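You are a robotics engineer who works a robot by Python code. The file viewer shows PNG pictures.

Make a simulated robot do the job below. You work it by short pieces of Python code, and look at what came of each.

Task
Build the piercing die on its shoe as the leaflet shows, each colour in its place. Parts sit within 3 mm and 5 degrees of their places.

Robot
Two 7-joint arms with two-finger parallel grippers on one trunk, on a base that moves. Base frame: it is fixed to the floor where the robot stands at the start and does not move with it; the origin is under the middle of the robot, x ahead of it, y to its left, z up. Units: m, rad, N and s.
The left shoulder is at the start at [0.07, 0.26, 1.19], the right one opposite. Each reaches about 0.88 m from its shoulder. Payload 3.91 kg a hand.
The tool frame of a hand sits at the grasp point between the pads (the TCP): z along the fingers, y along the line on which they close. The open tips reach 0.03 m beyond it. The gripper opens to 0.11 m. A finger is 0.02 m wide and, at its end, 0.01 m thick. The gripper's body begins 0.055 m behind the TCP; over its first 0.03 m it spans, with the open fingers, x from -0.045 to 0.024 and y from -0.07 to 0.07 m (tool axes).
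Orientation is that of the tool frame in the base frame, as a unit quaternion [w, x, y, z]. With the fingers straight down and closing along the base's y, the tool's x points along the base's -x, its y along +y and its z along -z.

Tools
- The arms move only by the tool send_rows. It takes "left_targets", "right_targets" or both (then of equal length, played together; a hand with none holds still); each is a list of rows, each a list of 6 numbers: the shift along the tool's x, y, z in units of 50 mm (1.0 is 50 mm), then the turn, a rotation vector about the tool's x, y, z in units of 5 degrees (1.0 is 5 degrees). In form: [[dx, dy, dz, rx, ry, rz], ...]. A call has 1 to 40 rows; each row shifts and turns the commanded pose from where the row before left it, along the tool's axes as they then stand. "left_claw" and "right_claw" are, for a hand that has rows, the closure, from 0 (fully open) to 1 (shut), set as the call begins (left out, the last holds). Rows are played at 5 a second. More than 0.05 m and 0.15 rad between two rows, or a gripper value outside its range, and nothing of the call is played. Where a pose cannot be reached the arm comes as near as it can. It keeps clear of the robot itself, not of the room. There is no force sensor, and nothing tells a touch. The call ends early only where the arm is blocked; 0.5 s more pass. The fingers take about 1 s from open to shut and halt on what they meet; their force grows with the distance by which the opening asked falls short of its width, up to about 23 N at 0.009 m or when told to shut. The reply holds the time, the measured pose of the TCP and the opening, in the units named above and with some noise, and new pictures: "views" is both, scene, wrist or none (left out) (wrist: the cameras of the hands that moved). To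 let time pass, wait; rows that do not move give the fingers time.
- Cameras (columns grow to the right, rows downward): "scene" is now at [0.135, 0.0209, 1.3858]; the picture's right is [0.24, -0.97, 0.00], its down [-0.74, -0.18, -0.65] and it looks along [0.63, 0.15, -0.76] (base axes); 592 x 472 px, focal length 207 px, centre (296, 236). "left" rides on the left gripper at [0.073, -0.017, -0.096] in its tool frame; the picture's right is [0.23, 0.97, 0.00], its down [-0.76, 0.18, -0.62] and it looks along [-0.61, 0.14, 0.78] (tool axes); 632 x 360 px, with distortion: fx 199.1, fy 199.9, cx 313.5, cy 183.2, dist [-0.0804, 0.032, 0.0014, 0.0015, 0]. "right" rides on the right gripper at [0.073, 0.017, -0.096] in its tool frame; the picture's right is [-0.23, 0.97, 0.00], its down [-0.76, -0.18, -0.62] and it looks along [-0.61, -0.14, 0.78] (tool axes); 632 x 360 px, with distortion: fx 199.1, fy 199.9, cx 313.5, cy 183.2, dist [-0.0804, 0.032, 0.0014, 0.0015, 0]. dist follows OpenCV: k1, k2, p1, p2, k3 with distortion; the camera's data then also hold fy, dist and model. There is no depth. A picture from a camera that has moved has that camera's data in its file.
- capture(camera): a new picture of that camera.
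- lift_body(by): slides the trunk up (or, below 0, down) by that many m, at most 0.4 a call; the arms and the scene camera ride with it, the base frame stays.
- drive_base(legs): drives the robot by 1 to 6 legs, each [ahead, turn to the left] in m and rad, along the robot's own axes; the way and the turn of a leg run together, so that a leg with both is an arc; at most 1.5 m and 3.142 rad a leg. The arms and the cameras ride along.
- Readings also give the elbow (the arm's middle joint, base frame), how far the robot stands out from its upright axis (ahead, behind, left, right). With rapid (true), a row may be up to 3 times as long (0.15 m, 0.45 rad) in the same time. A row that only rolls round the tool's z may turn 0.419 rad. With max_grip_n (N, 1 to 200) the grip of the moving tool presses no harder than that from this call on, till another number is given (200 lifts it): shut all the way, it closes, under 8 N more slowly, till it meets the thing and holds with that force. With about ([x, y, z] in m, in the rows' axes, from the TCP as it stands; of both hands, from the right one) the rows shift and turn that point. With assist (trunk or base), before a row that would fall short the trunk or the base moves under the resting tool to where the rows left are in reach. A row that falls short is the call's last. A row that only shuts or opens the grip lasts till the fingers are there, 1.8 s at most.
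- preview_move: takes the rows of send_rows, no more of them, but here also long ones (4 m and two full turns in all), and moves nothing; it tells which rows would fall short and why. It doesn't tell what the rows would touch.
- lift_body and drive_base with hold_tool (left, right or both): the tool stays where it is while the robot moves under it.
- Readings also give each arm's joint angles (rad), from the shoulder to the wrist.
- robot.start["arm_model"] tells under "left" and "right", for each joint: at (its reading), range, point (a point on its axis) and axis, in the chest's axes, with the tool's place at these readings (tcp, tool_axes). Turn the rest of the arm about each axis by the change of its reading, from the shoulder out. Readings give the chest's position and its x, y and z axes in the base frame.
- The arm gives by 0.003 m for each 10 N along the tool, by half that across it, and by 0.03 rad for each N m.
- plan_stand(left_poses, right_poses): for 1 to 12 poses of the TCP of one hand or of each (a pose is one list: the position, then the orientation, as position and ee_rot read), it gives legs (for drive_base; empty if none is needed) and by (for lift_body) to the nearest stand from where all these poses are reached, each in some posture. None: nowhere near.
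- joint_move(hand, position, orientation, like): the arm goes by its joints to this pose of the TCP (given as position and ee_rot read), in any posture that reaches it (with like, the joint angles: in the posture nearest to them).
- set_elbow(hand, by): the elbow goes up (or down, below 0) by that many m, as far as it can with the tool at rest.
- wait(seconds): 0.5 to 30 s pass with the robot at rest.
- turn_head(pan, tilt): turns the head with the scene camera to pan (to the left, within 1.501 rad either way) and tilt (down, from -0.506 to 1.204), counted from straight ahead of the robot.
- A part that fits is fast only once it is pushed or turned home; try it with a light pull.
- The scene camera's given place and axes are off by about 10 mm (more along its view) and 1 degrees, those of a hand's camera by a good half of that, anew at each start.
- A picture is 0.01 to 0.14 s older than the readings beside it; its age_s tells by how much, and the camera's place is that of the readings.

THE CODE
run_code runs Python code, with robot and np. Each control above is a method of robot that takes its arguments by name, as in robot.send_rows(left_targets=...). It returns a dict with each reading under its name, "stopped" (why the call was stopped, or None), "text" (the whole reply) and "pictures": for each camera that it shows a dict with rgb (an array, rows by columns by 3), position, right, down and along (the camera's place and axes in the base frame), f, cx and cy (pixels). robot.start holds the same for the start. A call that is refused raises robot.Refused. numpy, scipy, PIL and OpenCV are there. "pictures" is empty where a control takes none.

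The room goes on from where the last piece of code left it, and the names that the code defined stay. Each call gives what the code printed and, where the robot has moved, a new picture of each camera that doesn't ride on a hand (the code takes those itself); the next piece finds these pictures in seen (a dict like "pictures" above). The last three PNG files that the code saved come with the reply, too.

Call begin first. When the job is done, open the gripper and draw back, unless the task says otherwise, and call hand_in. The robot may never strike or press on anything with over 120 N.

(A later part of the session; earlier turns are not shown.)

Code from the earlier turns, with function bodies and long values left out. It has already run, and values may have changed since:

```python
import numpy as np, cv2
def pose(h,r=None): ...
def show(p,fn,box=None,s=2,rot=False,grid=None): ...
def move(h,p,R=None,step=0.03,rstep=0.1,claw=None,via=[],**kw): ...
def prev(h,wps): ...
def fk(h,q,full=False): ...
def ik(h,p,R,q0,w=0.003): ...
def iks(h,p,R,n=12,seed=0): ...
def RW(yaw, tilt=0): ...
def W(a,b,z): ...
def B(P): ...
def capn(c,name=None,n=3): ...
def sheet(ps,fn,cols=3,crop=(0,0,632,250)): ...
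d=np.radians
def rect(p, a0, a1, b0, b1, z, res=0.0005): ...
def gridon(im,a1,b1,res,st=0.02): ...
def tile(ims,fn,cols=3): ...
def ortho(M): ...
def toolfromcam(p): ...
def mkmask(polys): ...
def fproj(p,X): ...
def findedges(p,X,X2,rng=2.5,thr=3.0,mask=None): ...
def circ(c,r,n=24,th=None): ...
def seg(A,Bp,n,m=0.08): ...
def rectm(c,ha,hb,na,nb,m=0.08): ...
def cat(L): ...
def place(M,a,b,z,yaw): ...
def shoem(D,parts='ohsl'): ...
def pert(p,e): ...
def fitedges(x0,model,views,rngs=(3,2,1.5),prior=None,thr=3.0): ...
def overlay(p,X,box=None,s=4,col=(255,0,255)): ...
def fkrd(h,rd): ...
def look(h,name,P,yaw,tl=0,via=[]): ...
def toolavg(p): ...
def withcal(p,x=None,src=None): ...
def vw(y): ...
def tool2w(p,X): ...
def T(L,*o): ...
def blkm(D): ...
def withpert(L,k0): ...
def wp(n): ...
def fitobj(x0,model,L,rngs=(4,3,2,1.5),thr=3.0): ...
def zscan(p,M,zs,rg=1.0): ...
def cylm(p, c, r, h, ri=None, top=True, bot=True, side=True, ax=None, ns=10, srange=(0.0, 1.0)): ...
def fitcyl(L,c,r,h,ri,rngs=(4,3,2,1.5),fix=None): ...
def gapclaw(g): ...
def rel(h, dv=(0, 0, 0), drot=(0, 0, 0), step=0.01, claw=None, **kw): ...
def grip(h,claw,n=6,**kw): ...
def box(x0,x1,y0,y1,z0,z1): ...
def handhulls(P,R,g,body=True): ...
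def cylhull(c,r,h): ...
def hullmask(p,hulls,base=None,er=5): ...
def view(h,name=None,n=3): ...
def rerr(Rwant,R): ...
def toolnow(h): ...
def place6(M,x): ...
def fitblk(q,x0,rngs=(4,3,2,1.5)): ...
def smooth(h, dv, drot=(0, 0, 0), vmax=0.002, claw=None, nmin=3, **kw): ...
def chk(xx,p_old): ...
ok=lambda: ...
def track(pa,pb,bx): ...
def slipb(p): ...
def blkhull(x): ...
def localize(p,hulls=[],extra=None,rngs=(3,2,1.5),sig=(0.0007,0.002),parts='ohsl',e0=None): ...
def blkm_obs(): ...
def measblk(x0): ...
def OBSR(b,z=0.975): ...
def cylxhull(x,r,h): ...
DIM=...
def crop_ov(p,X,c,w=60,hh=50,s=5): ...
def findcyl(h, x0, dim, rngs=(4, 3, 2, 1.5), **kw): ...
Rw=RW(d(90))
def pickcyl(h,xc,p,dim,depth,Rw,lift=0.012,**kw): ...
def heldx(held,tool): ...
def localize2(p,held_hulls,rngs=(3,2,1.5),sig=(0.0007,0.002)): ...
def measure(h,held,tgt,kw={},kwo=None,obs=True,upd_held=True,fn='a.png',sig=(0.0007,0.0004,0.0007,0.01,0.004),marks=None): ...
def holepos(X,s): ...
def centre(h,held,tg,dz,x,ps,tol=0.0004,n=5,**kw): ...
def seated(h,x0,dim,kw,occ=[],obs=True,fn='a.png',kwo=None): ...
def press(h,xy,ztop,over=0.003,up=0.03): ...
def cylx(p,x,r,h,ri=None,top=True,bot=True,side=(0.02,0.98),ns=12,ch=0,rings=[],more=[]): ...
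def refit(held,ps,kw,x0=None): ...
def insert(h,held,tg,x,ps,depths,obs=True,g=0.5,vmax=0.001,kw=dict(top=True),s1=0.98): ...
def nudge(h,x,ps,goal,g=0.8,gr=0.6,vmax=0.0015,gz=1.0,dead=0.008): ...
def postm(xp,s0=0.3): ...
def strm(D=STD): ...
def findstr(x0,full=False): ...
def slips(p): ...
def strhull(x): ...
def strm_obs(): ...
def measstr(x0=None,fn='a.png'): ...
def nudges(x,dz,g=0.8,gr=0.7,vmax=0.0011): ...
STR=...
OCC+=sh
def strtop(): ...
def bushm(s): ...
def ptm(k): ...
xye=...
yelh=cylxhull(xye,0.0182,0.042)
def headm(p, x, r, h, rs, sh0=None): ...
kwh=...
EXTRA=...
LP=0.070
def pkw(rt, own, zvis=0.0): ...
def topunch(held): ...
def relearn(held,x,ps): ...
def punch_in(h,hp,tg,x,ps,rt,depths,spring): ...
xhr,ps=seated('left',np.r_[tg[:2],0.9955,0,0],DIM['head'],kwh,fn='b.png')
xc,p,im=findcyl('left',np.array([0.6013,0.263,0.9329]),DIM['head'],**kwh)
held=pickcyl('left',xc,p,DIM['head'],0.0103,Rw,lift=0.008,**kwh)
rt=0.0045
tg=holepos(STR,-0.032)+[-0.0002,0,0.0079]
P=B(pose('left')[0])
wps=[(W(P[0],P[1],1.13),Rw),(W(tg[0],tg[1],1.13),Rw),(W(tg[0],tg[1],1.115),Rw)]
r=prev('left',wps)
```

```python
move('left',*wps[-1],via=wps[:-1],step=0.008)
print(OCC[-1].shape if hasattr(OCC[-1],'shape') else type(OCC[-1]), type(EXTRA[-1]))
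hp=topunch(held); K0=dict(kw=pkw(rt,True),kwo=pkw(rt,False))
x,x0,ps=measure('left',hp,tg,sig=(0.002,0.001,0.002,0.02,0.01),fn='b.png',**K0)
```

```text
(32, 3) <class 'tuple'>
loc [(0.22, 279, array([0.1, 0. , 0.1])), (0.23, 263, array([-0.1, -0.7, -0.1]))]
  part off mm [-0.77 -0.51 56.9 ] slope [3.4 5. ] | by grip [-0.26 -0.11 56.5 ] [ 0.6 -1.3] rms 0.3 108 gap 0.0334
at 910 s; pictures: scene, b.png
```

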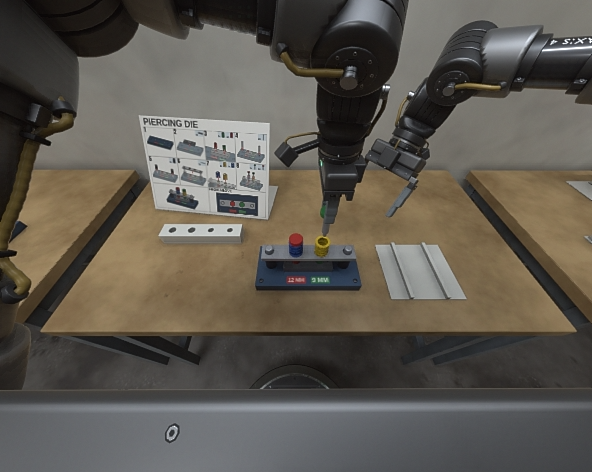

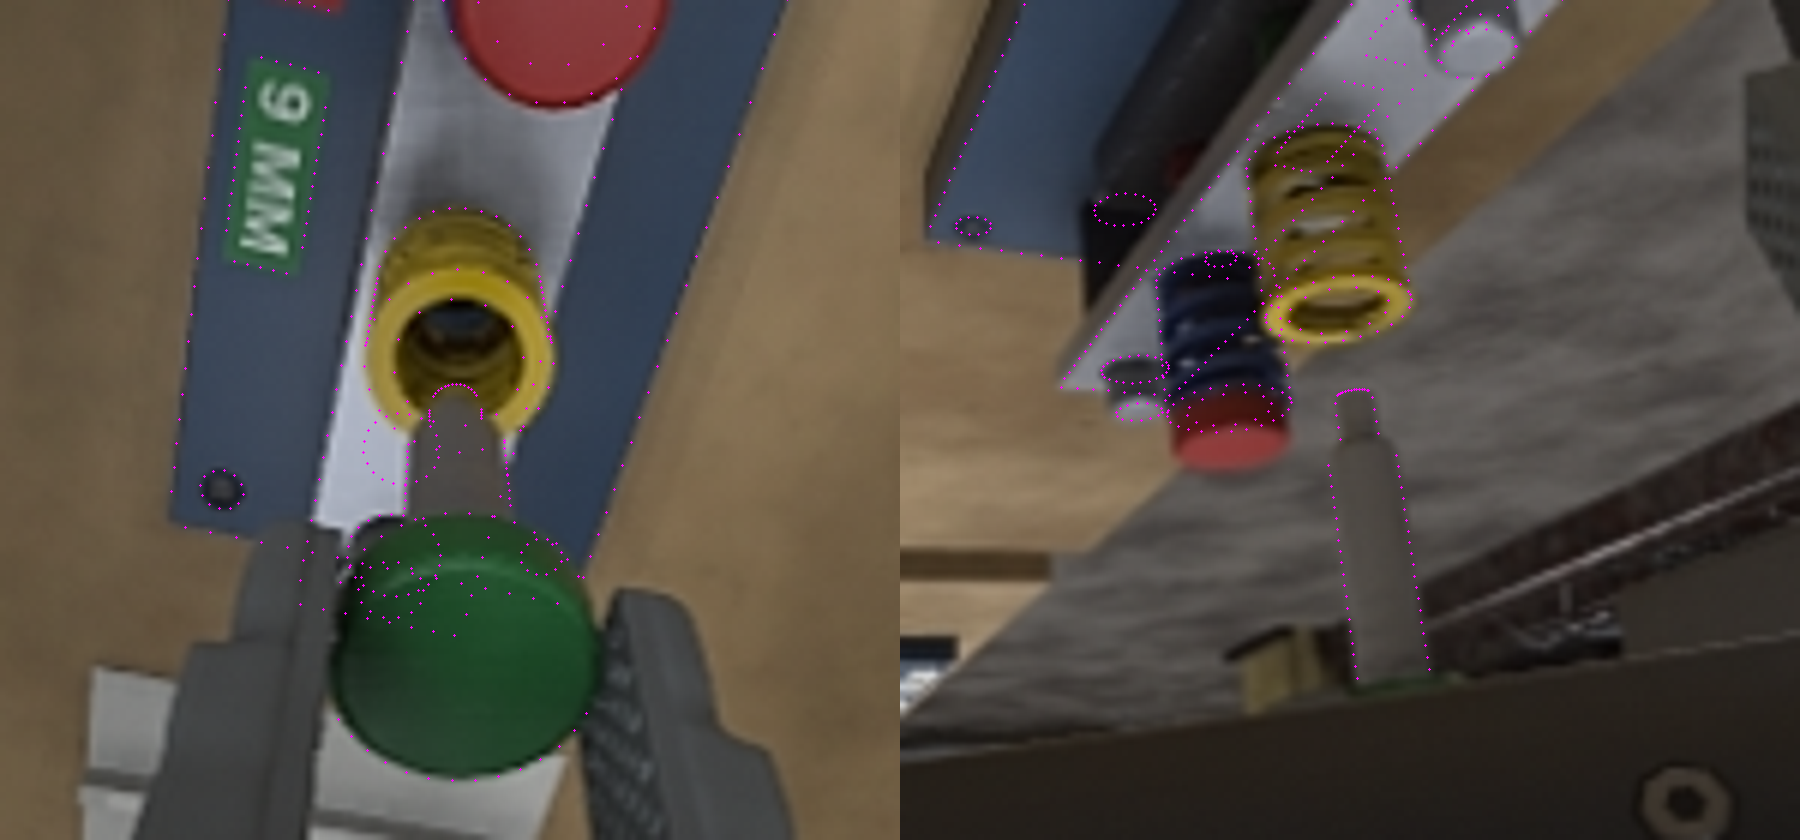

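```python
OCC.append(cylxhull(xhr,0.017,0.012))
relearn(hp,x,ps)
nudge('left',x,ps,tg+[0,0,0.040],g=0.9,gr=0.9,dead=0.004)
x,x0,ps=measure('left',hp,tg,sig=(0.001,0.001,0.001,0.01,0.005),fn='b.png',**K0)
if np.hypot(*(x[:2]-tg[:2]))<0.0015:
    x,ps,okk=punch_in('left',hp,tg,x,ps,rt,[0.018,0.003,-0.007],yelh); print(okk)
```

```text
held [ 0.     -0.0007  0.099 ] [ 0.0073  0.003  -1.    ]
loc [(0.22, 258, array([-0.4, -0.1, -0.1])), (0.23, 243, array([-0. , -0.7, -0.1]))]
  part off mm [ 0.73 -1.52 40.16] slope [ 2.6 14. ] | by grip [ 0.51 -0.61 40.61] [3.  6.3] rms 0.26 118 gap 0.0334
at 914 s; pictures: scene, b.png
```

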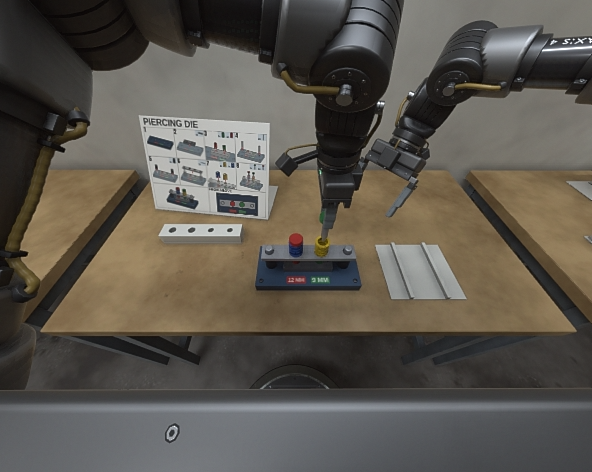

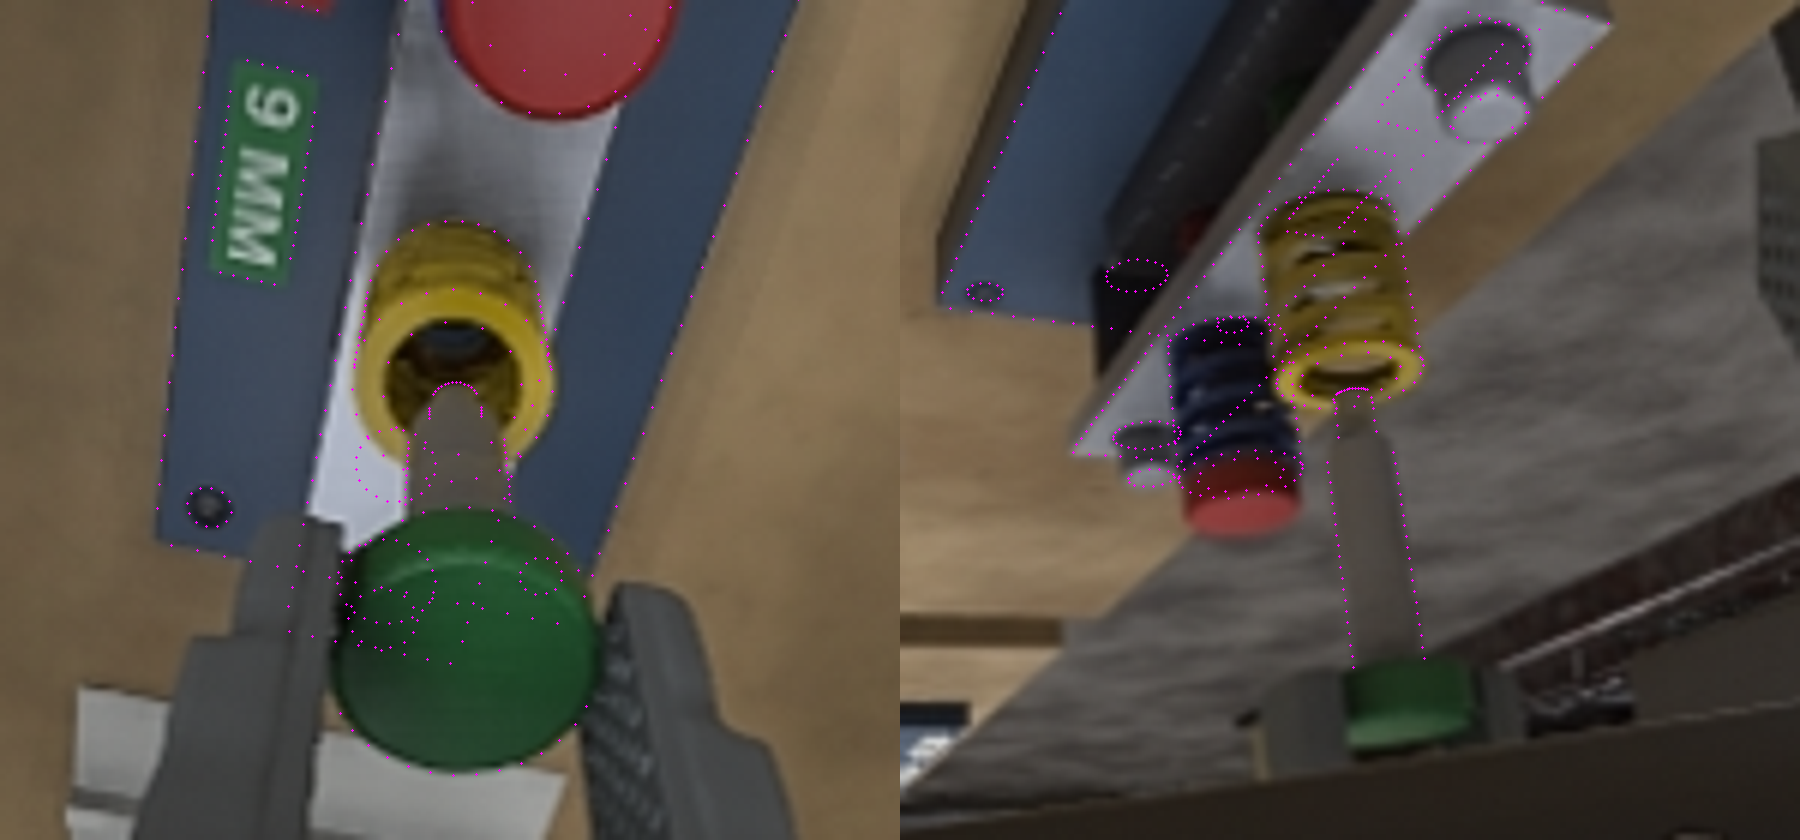

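```python
for i in range(2):
    x,x0,ps=measure('left',hp,tg,sig=(0.002,0.001,0.002,0.02,0.01),fn='b.png',**K0)
relearn(hp,x,ps)
nudge('left',x,ps,tg+[0,0,0.039],g=0.8,gr=0.8,dead=0.004)
x,x0,ps=measure('left',hp,tg,sig=(0.001,0.001,0.001,0.01,0.005),fn='b.png',**K0)
```

```text
loc [(0.22, 260, array([ 0.6,  0.1, -0.1])), (0.22, 243, array([-0.1, -0.7, -0.1]))]
  part off mm [ 1.47 -2.91 36.83] slope [ 2.6 10. ] | by grip [ 0.88 -0.78 39.91] [2.6 5. ] rms 0.29 117 gap 0.0334
loc [(0.22, 260, array([ 0.6,  0.1, -0.1])), (0.22, 244, array([-0.1, -0.8, -0.1]))]
  part off mm [ 1.47 -2.96 36.83] slope [2.  9.9] | by grip [ 0.9  -0.8  39.95] [2.6 4.9] rms 0.29 118 gap 0.0334
held [-0.0022 -0.0001  0.1021] [ 0.0123  0.0024 -0.9999]
loc [(0.23, 256, array([-0.2,  0.3, -0.2])), (0.23, 240, array([-0.1, -0.7, -0. ]))]
  part off mm [-0.23 -1.04 38.42] slope [2.2 4.4] | by grip [-0.22 -0.95 38.27] [2.6 2.4] rms 0.27 113 gap 0.0334
at 918 s; pictures: scene, b.png
```

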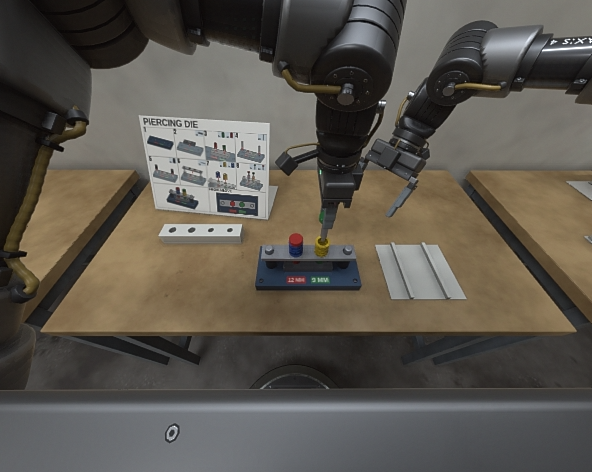

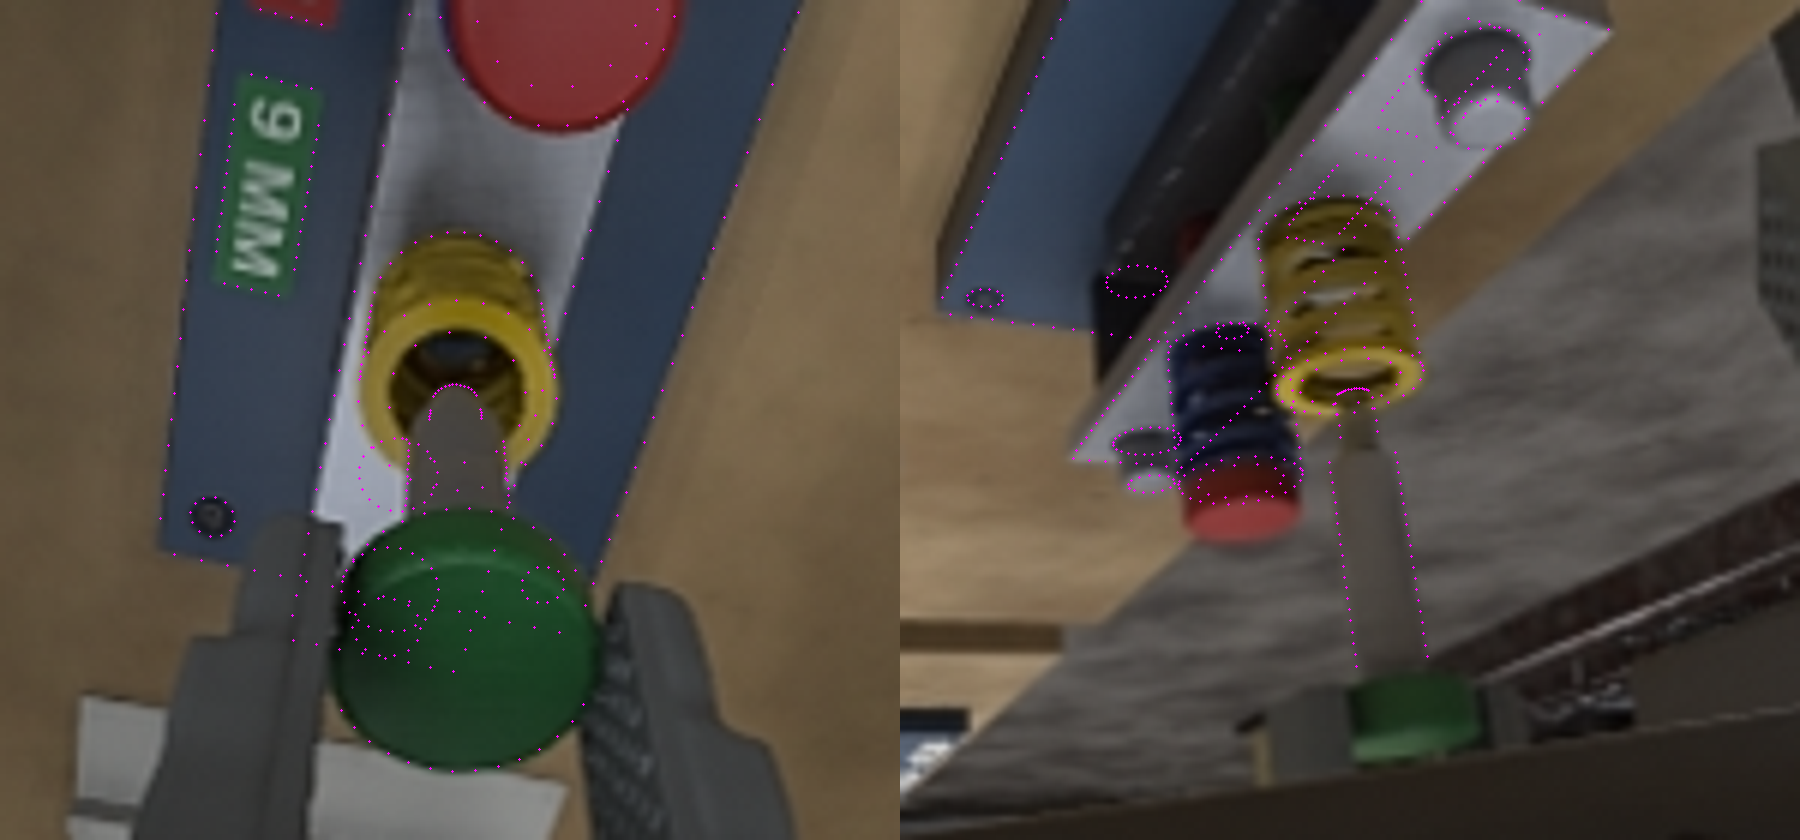

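```python
smooth('left',(0,0,0.012),vmax=0.0015)
hp=topunch(held)
for i in range(3):
    x,x0,ps=measure('left',hp,tg,sig=(0.002,0.001,0.002,0.02,0.01),fn='b.png',**K0)
print(LP)
```

```text
loc [(0.23, 266, array([-0.8,  0.3, -0.2])), (0.22, 259, array([-0.2, -0.7, -0.2]))]
  part off mm [ 0.08  0.69 53.93] slope [0.2 7.1] | by grip [ 0.32  1.93 53.38] [ 1.5 -9.9] rms 0.29 116 gap 0.0334
loc [(0.24, 272, array([-0.5,  0. ,  0. ])), (0.22, 258, array([-0.2, -0.7, -0.2]))]
  part off mm [ 0.64 -0.11 54.28] slope [ 0.1 10.5] | by grip [ 0.87  1.38 53.68] [ 0.6 -9.9] rms 0.28 116 gap 0.0334
loc [(0.24, 272, array([-0.5, -0. ,  0. ])), (0.22, 259, array([-0.2, -0.7, -0.2]))]
  part off mm [ 0.6  -0.1  54.33] slope [ 0.6 10.9] | by grip [ 0.87  1.37 53.67] [  0.6 -10. ] rms 0.29 114 gap 0.0334
0.07
at 924 s; pictures: scene, b.png
```

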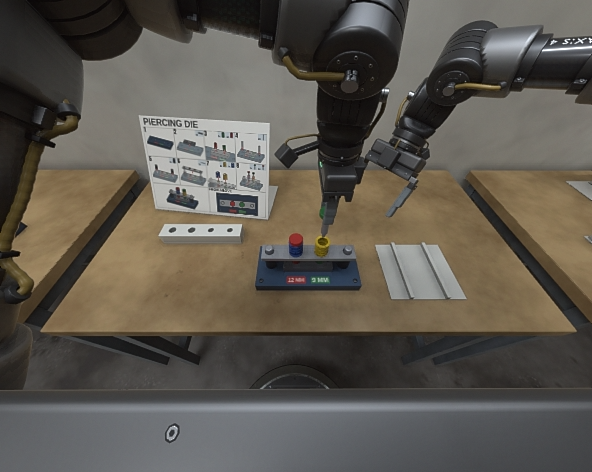

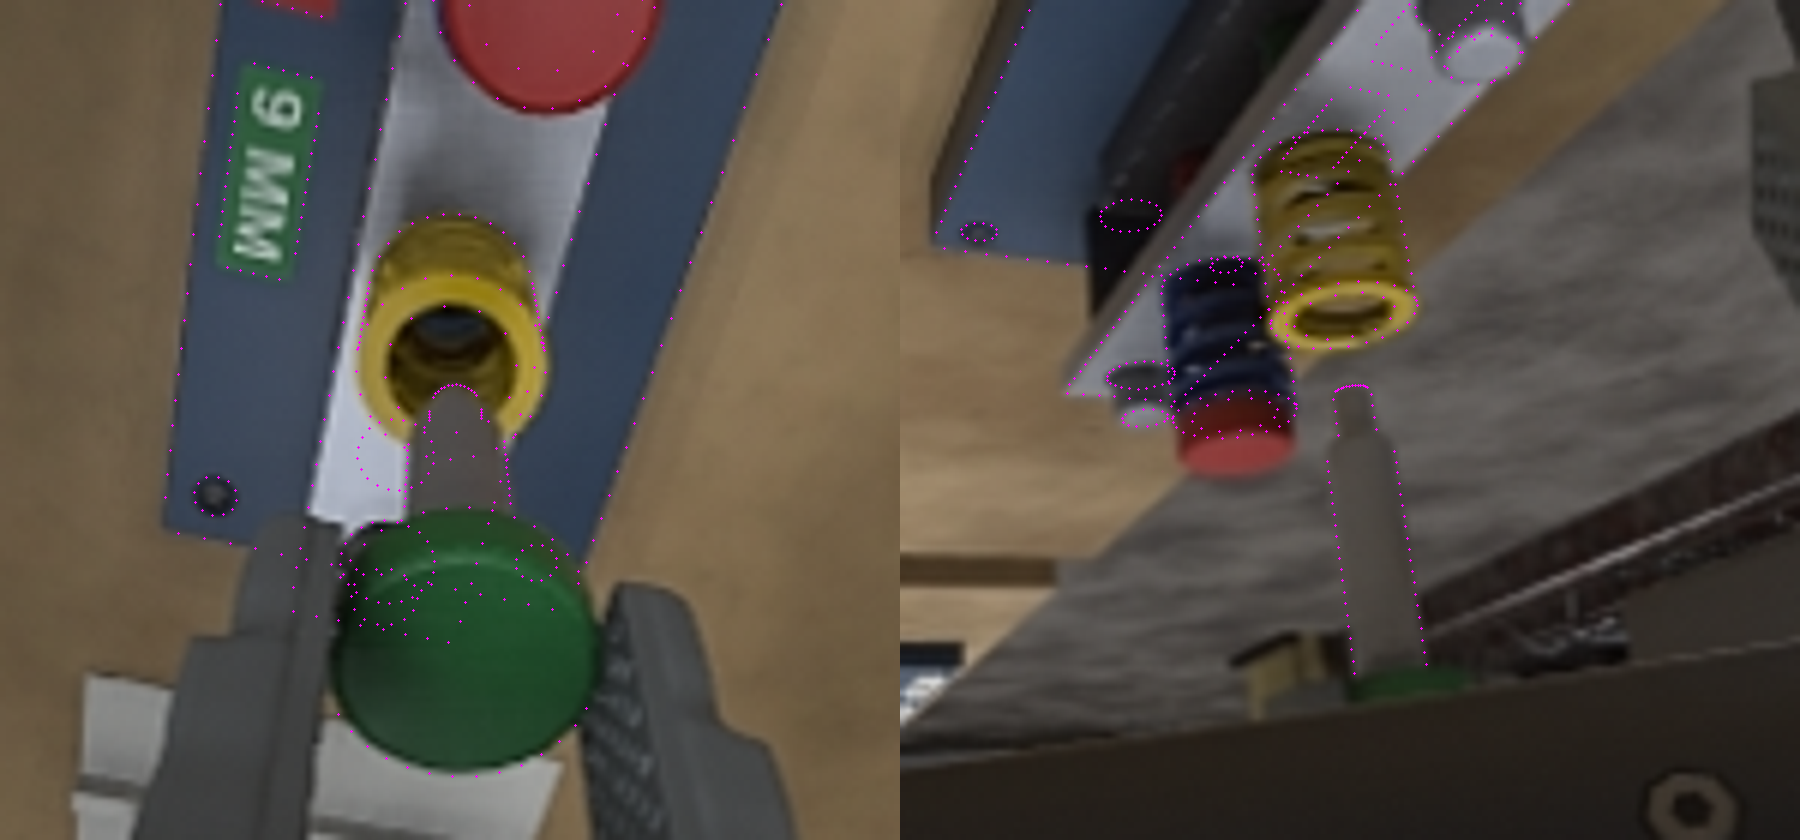

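```python
relearn(hp,x,ps)
nudge('left',x,ps,tg+[0,0,0.050],g=0.7,gr=0.7,dead=0.004)
x,x0,ps=measure('left',hp,tg,sig=(0.001,0.001,0.001,0.01,0.005),fn='b.png',**K0)
if np.hypot(*(x[:2]-tg[:2]))<0.0012:
    x,ps,okk=punch_in('left',hp,tg,x,ps,rt,[0.018,0.003],yelh); print(okk)
```

```text
held [-0.001  -0.0004  0.0987] [ 0.0218  0.0003 -0.9998]
loc [(0.23, 266, array([-0.4,  0.1,  0.4])), (0.23, 256, array([-0.2, -0.8, -0.1]))]
  part off mm [-0.74  1.25 49.83] slope [0.5 1. ] | by grip [-0.58  1.34 50.19] [-0.   2.9] rms 0.27 115 gap 0.0334
at 926 s; pictures: scene, b.png
```

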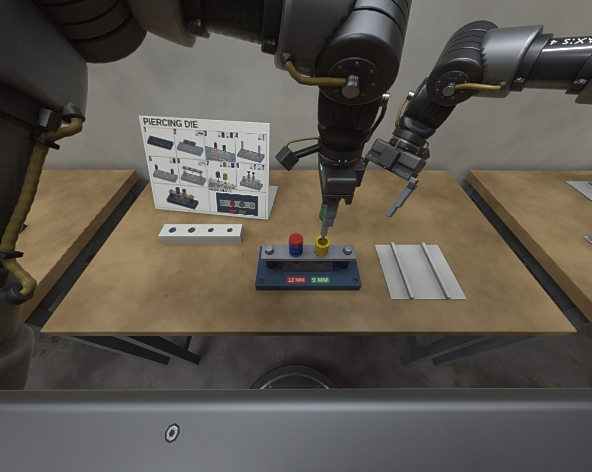

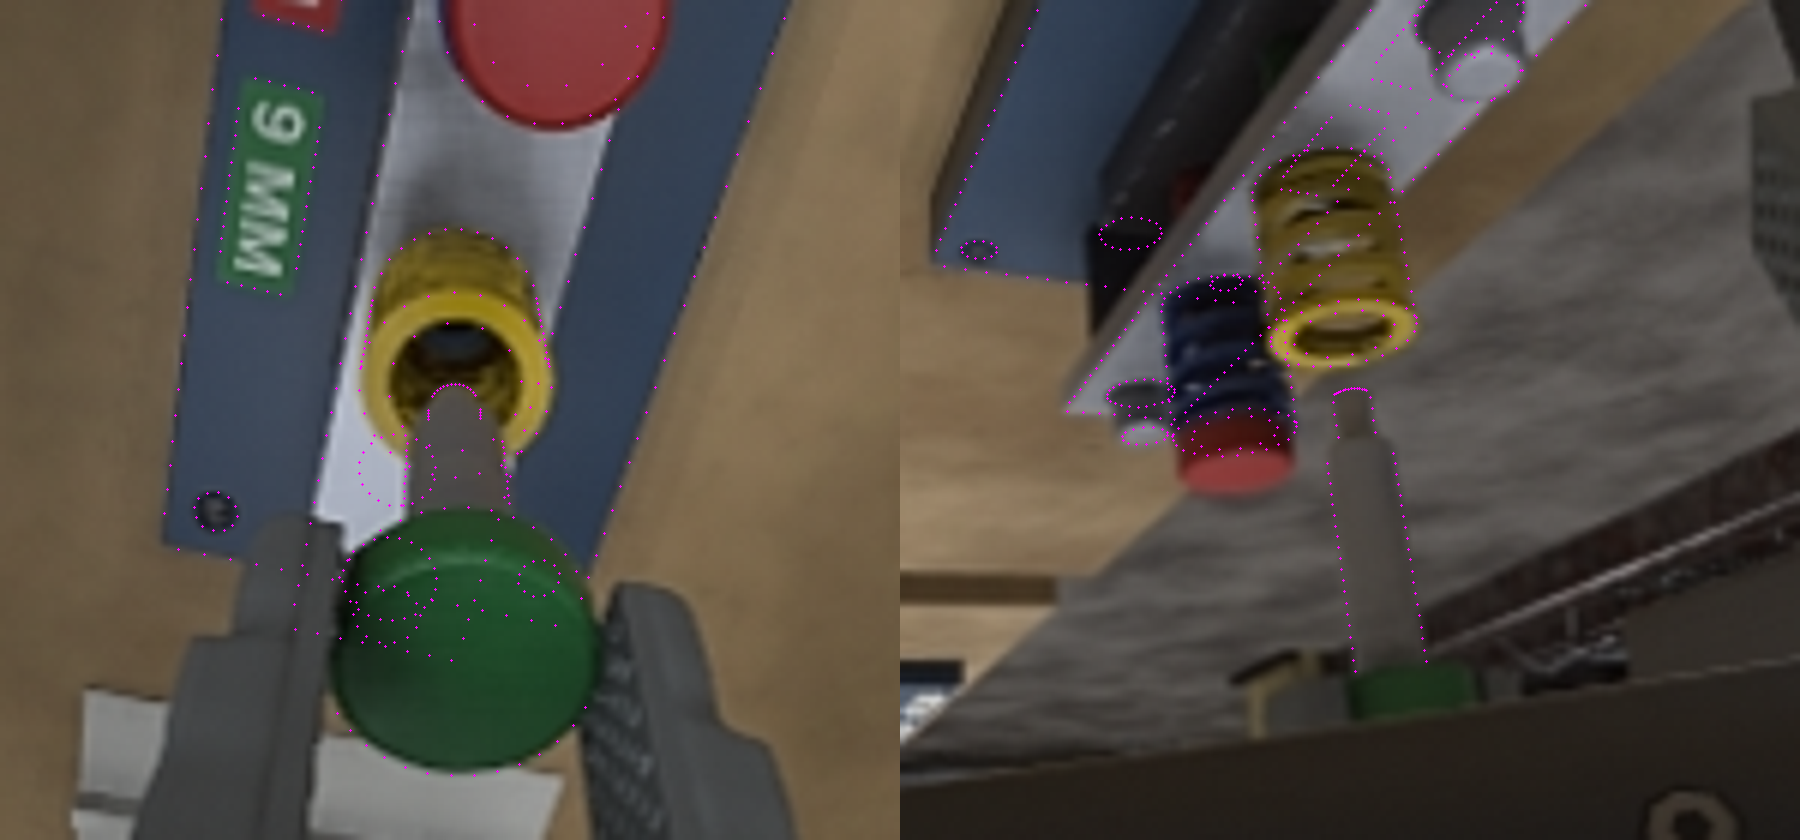

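```python
x,ps,okk=punch_in('left',hp,tg,x,ps,rt,[0.018,0.003],yelh); print(okk)
```

```text
loc [(0.22, 237, array([-0.1,  0.1,  0.1])), (0.23, 231, array([-0. , -0.8, -0. ]))]
  part off mm [-0.55 -1.01 16.44] slope [-0.4 -0.1] | by grip [-0.67 -0.95 17.33] [-0.9  2.4] rms 0.2 77 gap 0.0334
loc [(0.22, 221, array([-0.4,  0.5, -0.7])), (0.23, 223, array([ 0. , -0.8,  0.1]))]
  part off mm [-0.09 -0.63  3.49] slope [ 0.2 -1.3] | by grip [-0.33 -0.14  5.43] [-0.6  3.2] rms 0.25 67 gap 0.0334
loc [(0.22, 215, array([-0.3,  0.5, -0.2])), (0.22, 226, array([-0. , -0.8, -0. ]))]
  part off mm [-0.76 -0.14  2.2 ] slope [ 0.3 -3.7] | by grip [-1.12  0.36  4.37] [-0.7  2.1] rms 0.22 66 gap 0.0334
loc [(0.22, 221, array([-0.6,  0.5, -0. ])), (0.23, 225, array([ 0. , -0.8,  0. ]))]
  part off mm [-0.1  -0.16  2.76] slope [ 1.2 -2.9] | by grip [-0.44  0.33  4.87] [0.2 2.5] rms 0.22 66 gap 0.0334
CHECK: resists or slid
False
at 942 s; pictures: scene, a.png
```

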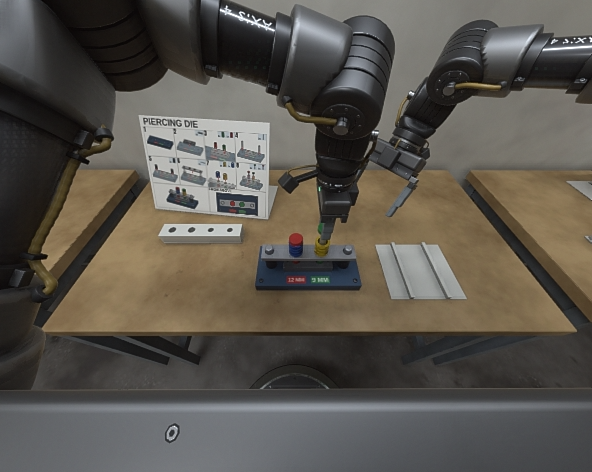

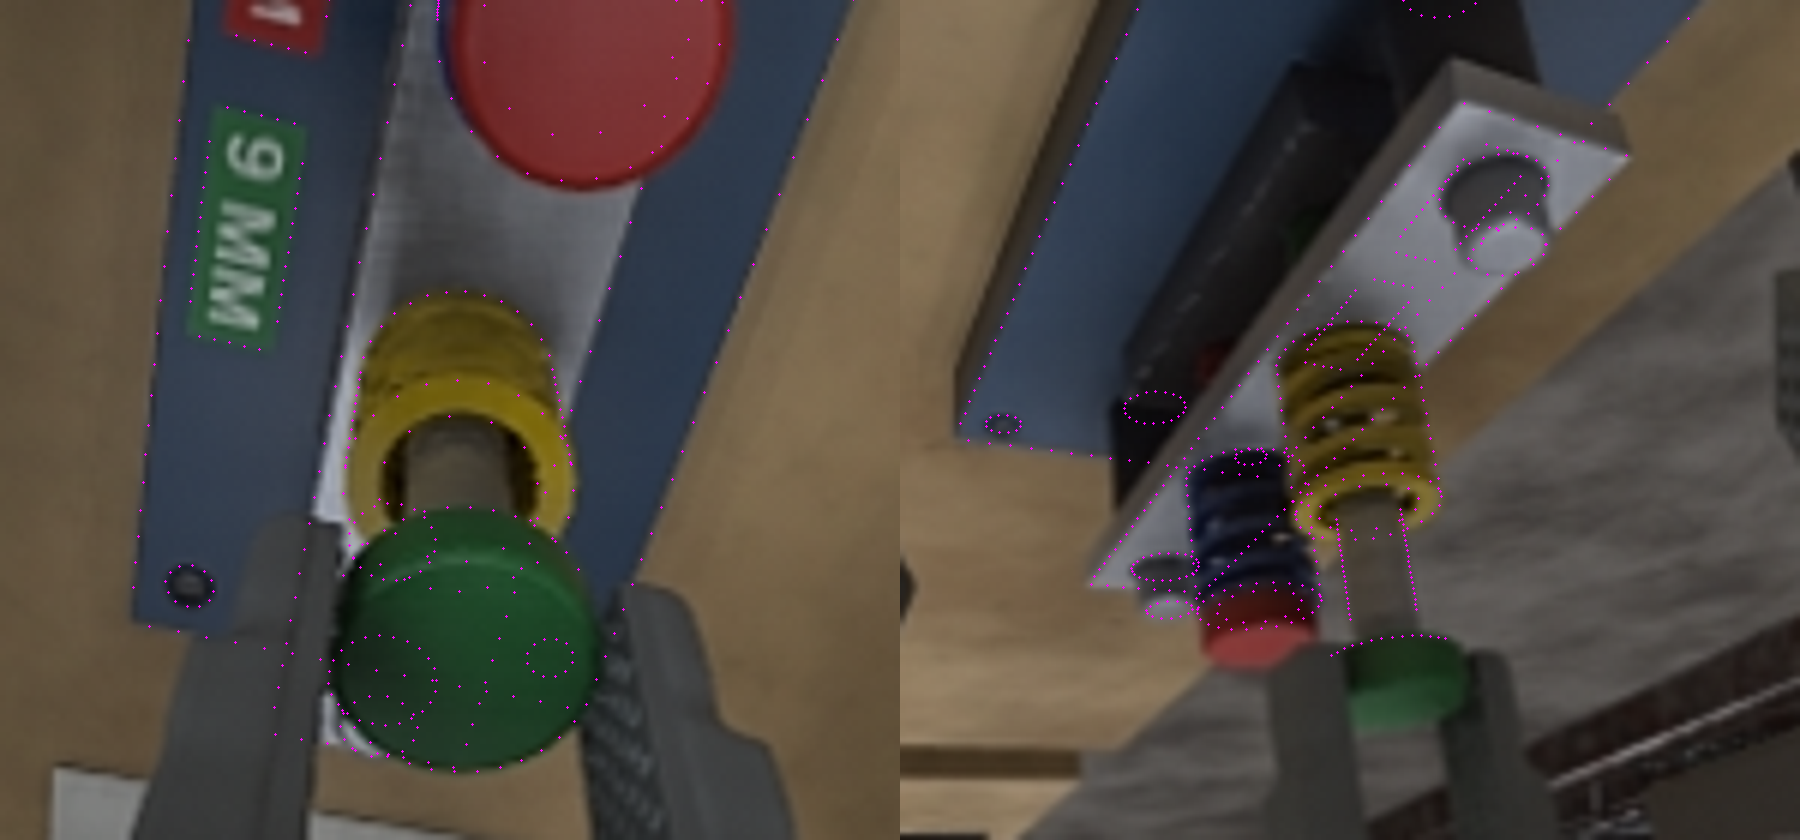

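```python
relearn(hp,x,ps)
x,ps,okk=punch_in('left',hp,tg,x,ps,rt,[-0.007],yelh); print(okk)
if okk:
    x,ps,okk=punch_in('left',hp,tg,x,ps,rt,[-0.013,-0.019],yelh); print(okk)
```

```text
held [-0.0016 -0.0001  0.1008] [ 0.0165  0.0013 -0.9999]
loc [(0.23, 212, array([ 0.3, -0.5, -0. ])), (0.22, 197, array([ 0.1, -0.7,  0.1]))]
  part off mm [ 0.15 -0.96 -7.67] slope [ 0.5 -4.3] | by grip [ 0.31 -0.54 -6.96] [ 0.6 -2.7] rms 0.23 66 gap 0.0334
loc [(0.23, 213, array([-0.8, -0.4, -0.2])), (0.23, 196, array([ 0. , -0.7,  0. ]))]
  part off mm [-0.15  0.14 -6.91] slope [ 1.9 -4.6] | by grip [-0.52  0.13 -6.57] [ 1.1 -2.4] rms 0.22 69 gap 0.0334
True
loc [(0.23, 211, array([-0.4,  0.2, -0.5])), (0.22, 192, array([-0. , -0.7,  0. ]))]
  part off mm [  0.22  -0.22 -13.08] slope [ 1.5 -5. ] | by grip [  0.27   0.11 -12.53] [ 1.5 -3.5] rms 0.22 69 gap 0.0334
loc [(0.23, 212, array([-0. , -0.4,  0. ])), (0.22, 186, array([ 0. , -0.7,  0. ]))]
  part off mm [  0.14  -0.23 -18.72] slope [-0.7 -5.1] | by grip [  0.05  -0.01 -18.12] [-1.1 -3.6] rms 0.24 30 gap 0.0334
True
at 956 s; pictures: scene, a.png
```

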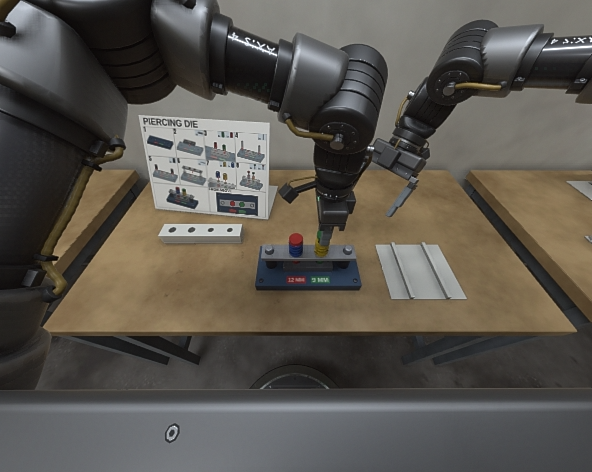

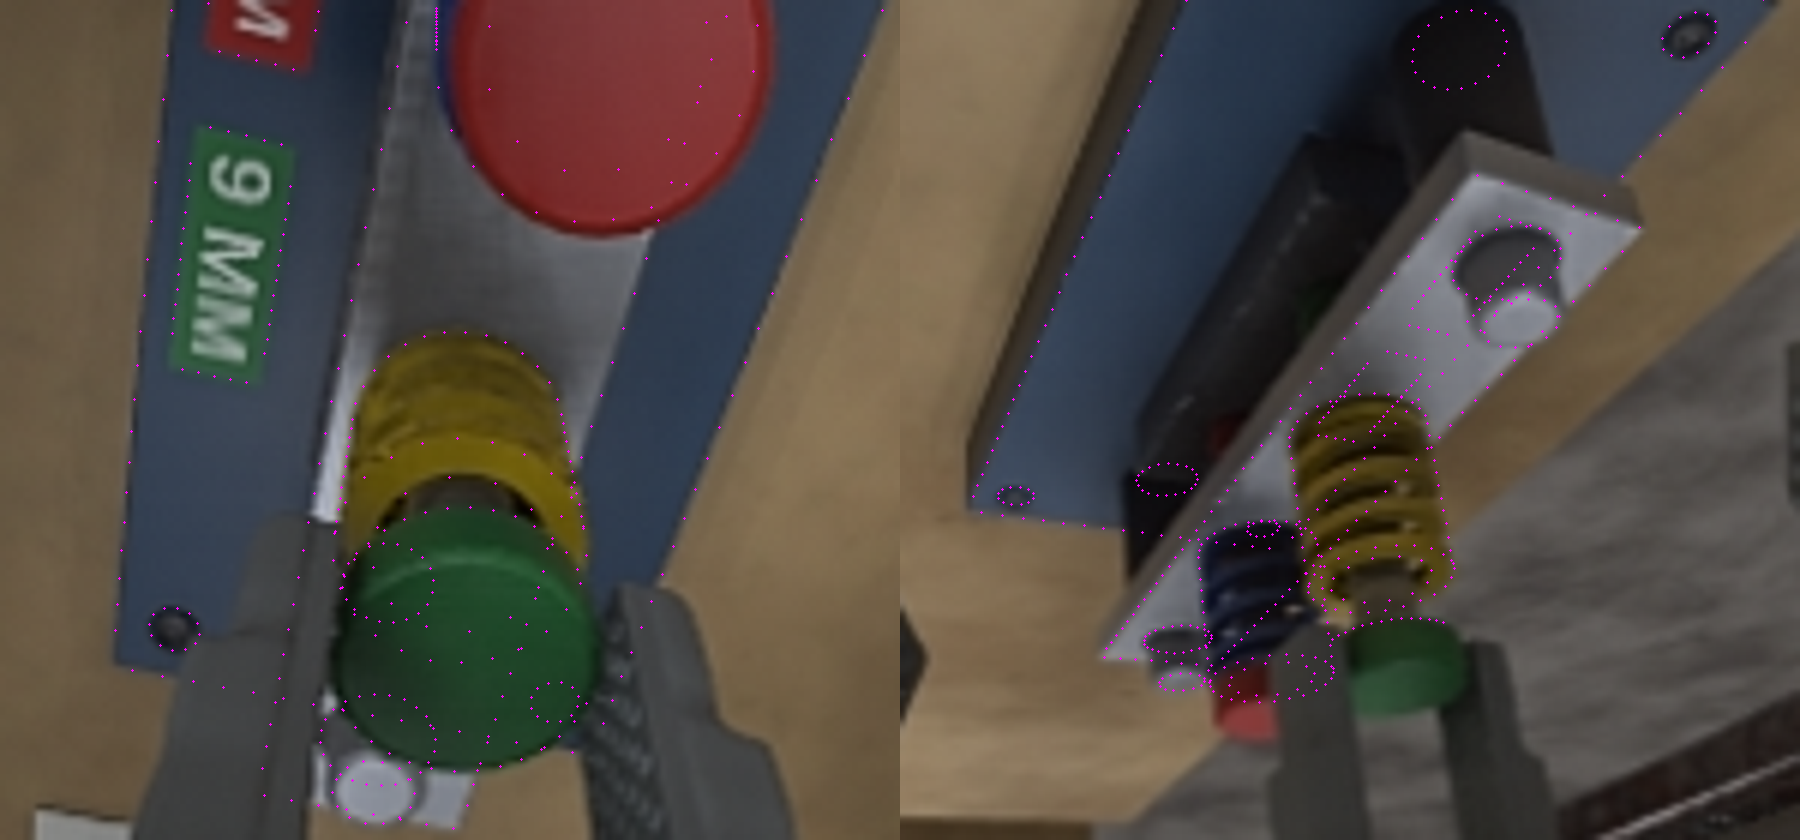

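```python
x,ps,okk=punch_in('left',hp,tg,x,ps,rt,[-0.027,-0.0335],yelh); print(okk, B(pose('left')[0]))
```

```text
loc [(0.22, 212, array([-0.1,  0.1,  0.4])), (0.2, 184, array([ 0. , -0.7, -0. ]))]
  part off mm [  0.69  -0.09 -27.41] slope [ 2.  -4.7] | by grip [  0.66   0.13 -26.87] [ 1.8 -3.3] rms 0.3 31 gap 0.0334
loc [(0.21, 215, array([-0.5, -0. ,  0.3])), (0.22, 182, array([ 0. , -0.7, -0. ]))]
  part off mm [  0.35  -0.27 -35.42] slope [ 1.3 -6.2] | by grip [  0.18   0.18 -34.21] [ 0.6 -2.8] rms 0.3 29 gap 0.0334
True [ 0.4816 -0.0689  1.0257]
at 963 s; pictures: scene, a.png
```

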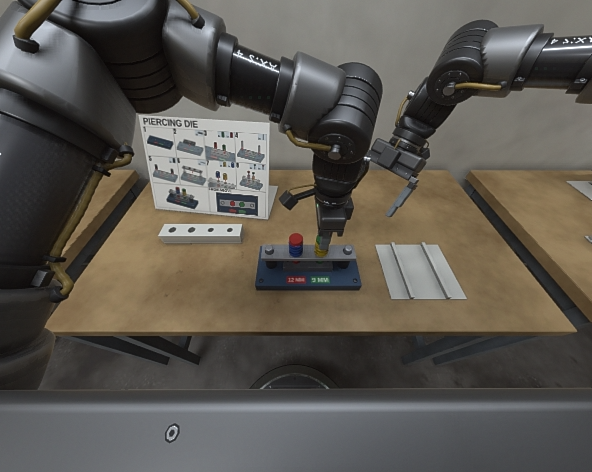

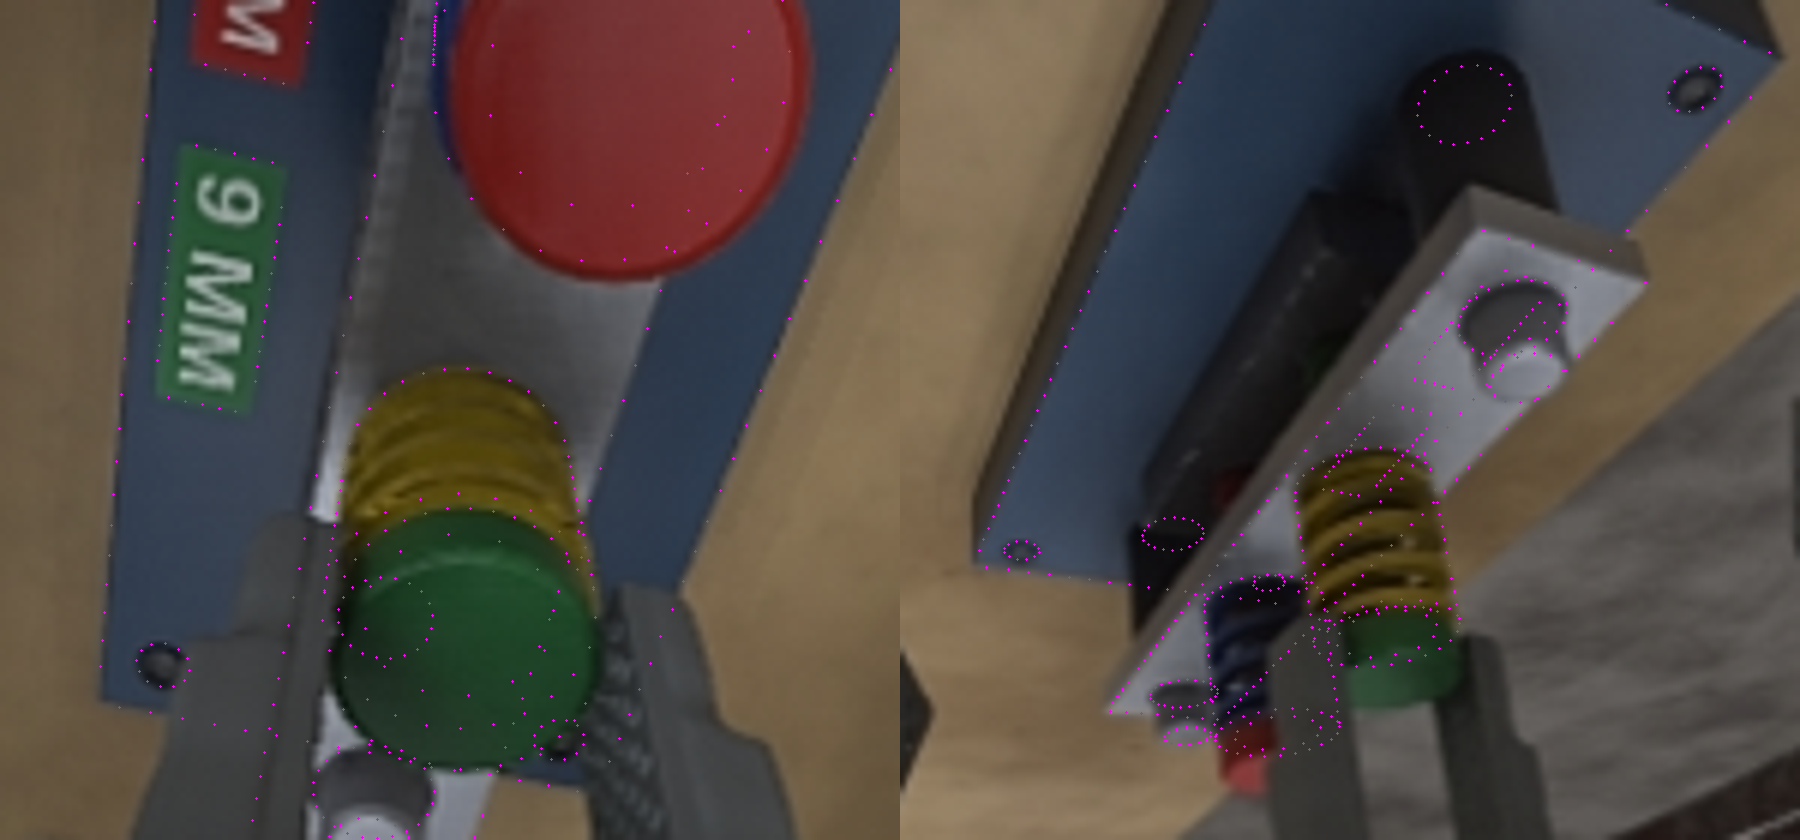

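```python
grip('left',gapclaw(0.06),5); rel('left',(0,0,0.035),step=0.008)
xhg,ps=seated('left',np.r_[tg[:2],0.9955,0,0],DIM['head'],kwh,fn='b.png')
```

```text
gap 0.0605
loc [(0.23, 284, array([ 0.2, -0. , -0.2])), (0.23, 234, array([-0.1, -0.8, -0. ]))]
seated [ 0.4806 -0.0686  0.9962  0.0016 -0.0029] off mm [-0.   0.   0.7  1.6 -2.9] 0.29 93
at 967 s; pictures: scene, b.png
```

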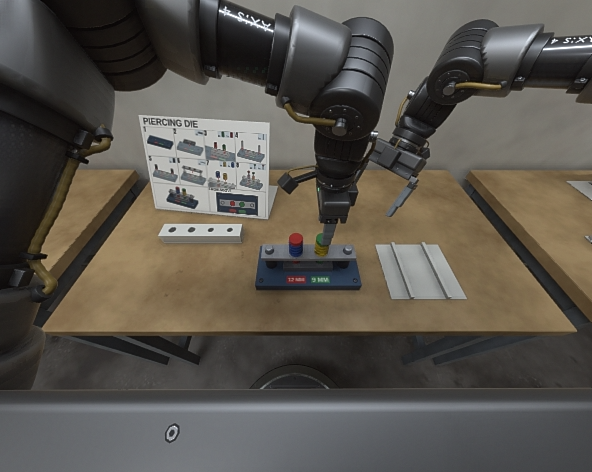

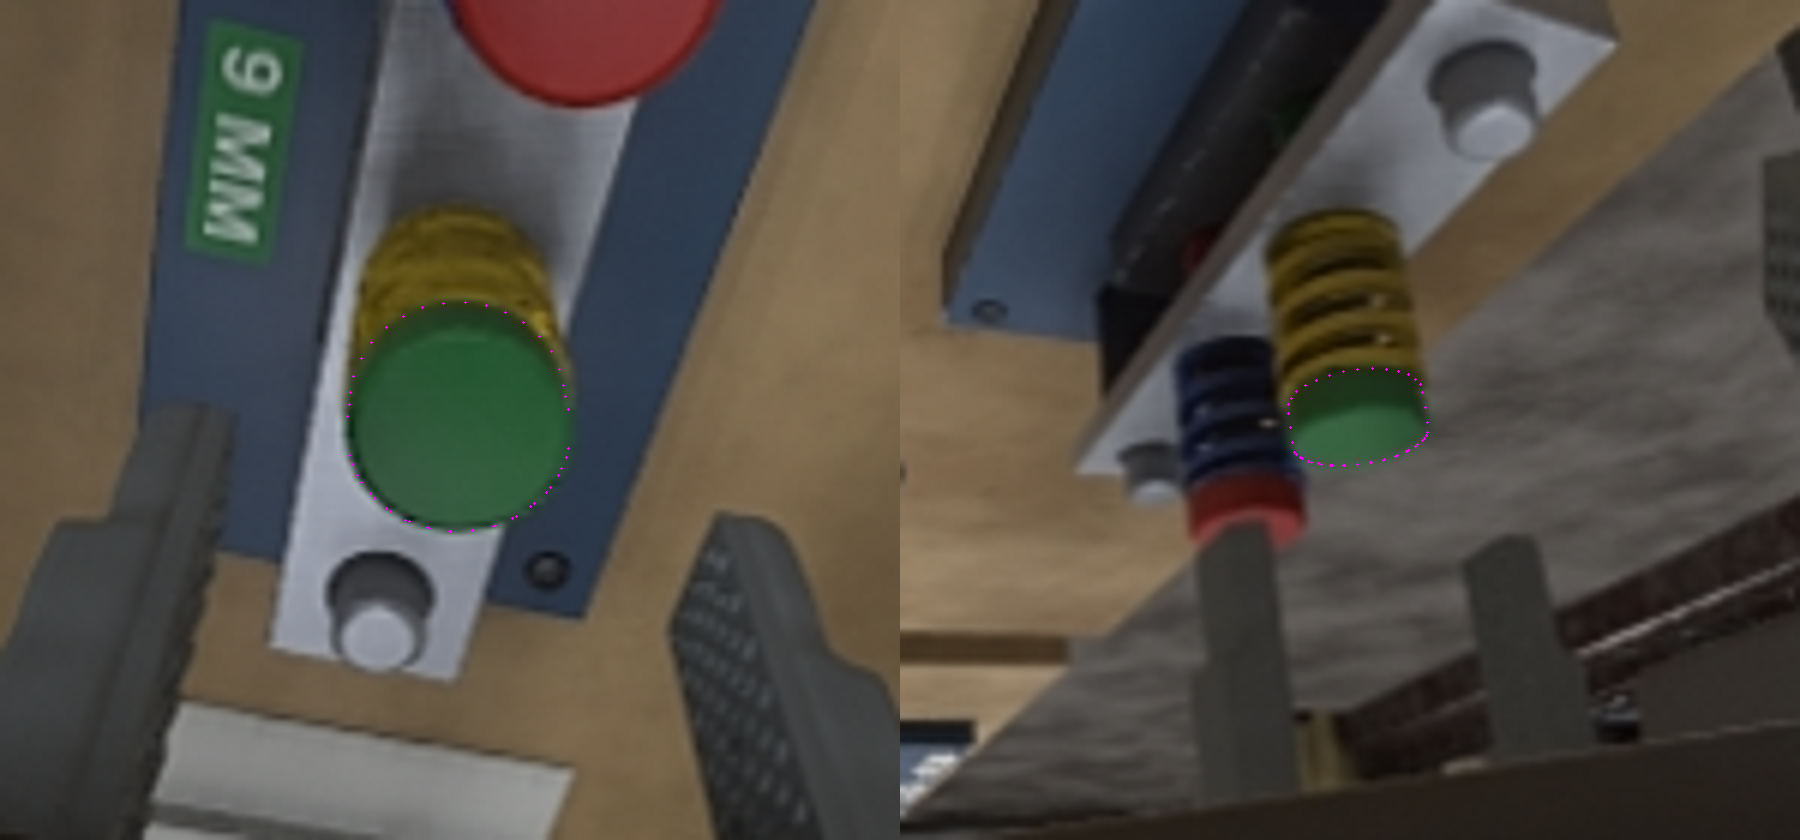

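```python
wps=[(W(tg[0],tg[1],1.12),Rw),(W(0.45,0.30,1.12),Rw)]
r=prev('left',wps); ok='every row' in r['text']
if ok: move('left',*wps[-1],via=wps[:-1],step=0.02); grip('left',0,5)
p=view('right'); show(p,'a.png')
ps_=robot.capture(camera='scene')['pictures']['scene']
from PIL import Image
Image.fromarray(ps_['rgb'][100:310,130:480]).resize((1750,1050),Image.LANCZOS).save('b.png')
import os; print([f for f in os.listdir('.') if f.endswith('.png')])
```

```text
every row is in reach
gap 0.1097
['a.png', 'c.png', 'scene.png', 'left.png', 'b.png', 'right.png']
at 975 s; pictures: scene, a.png, b.png
```

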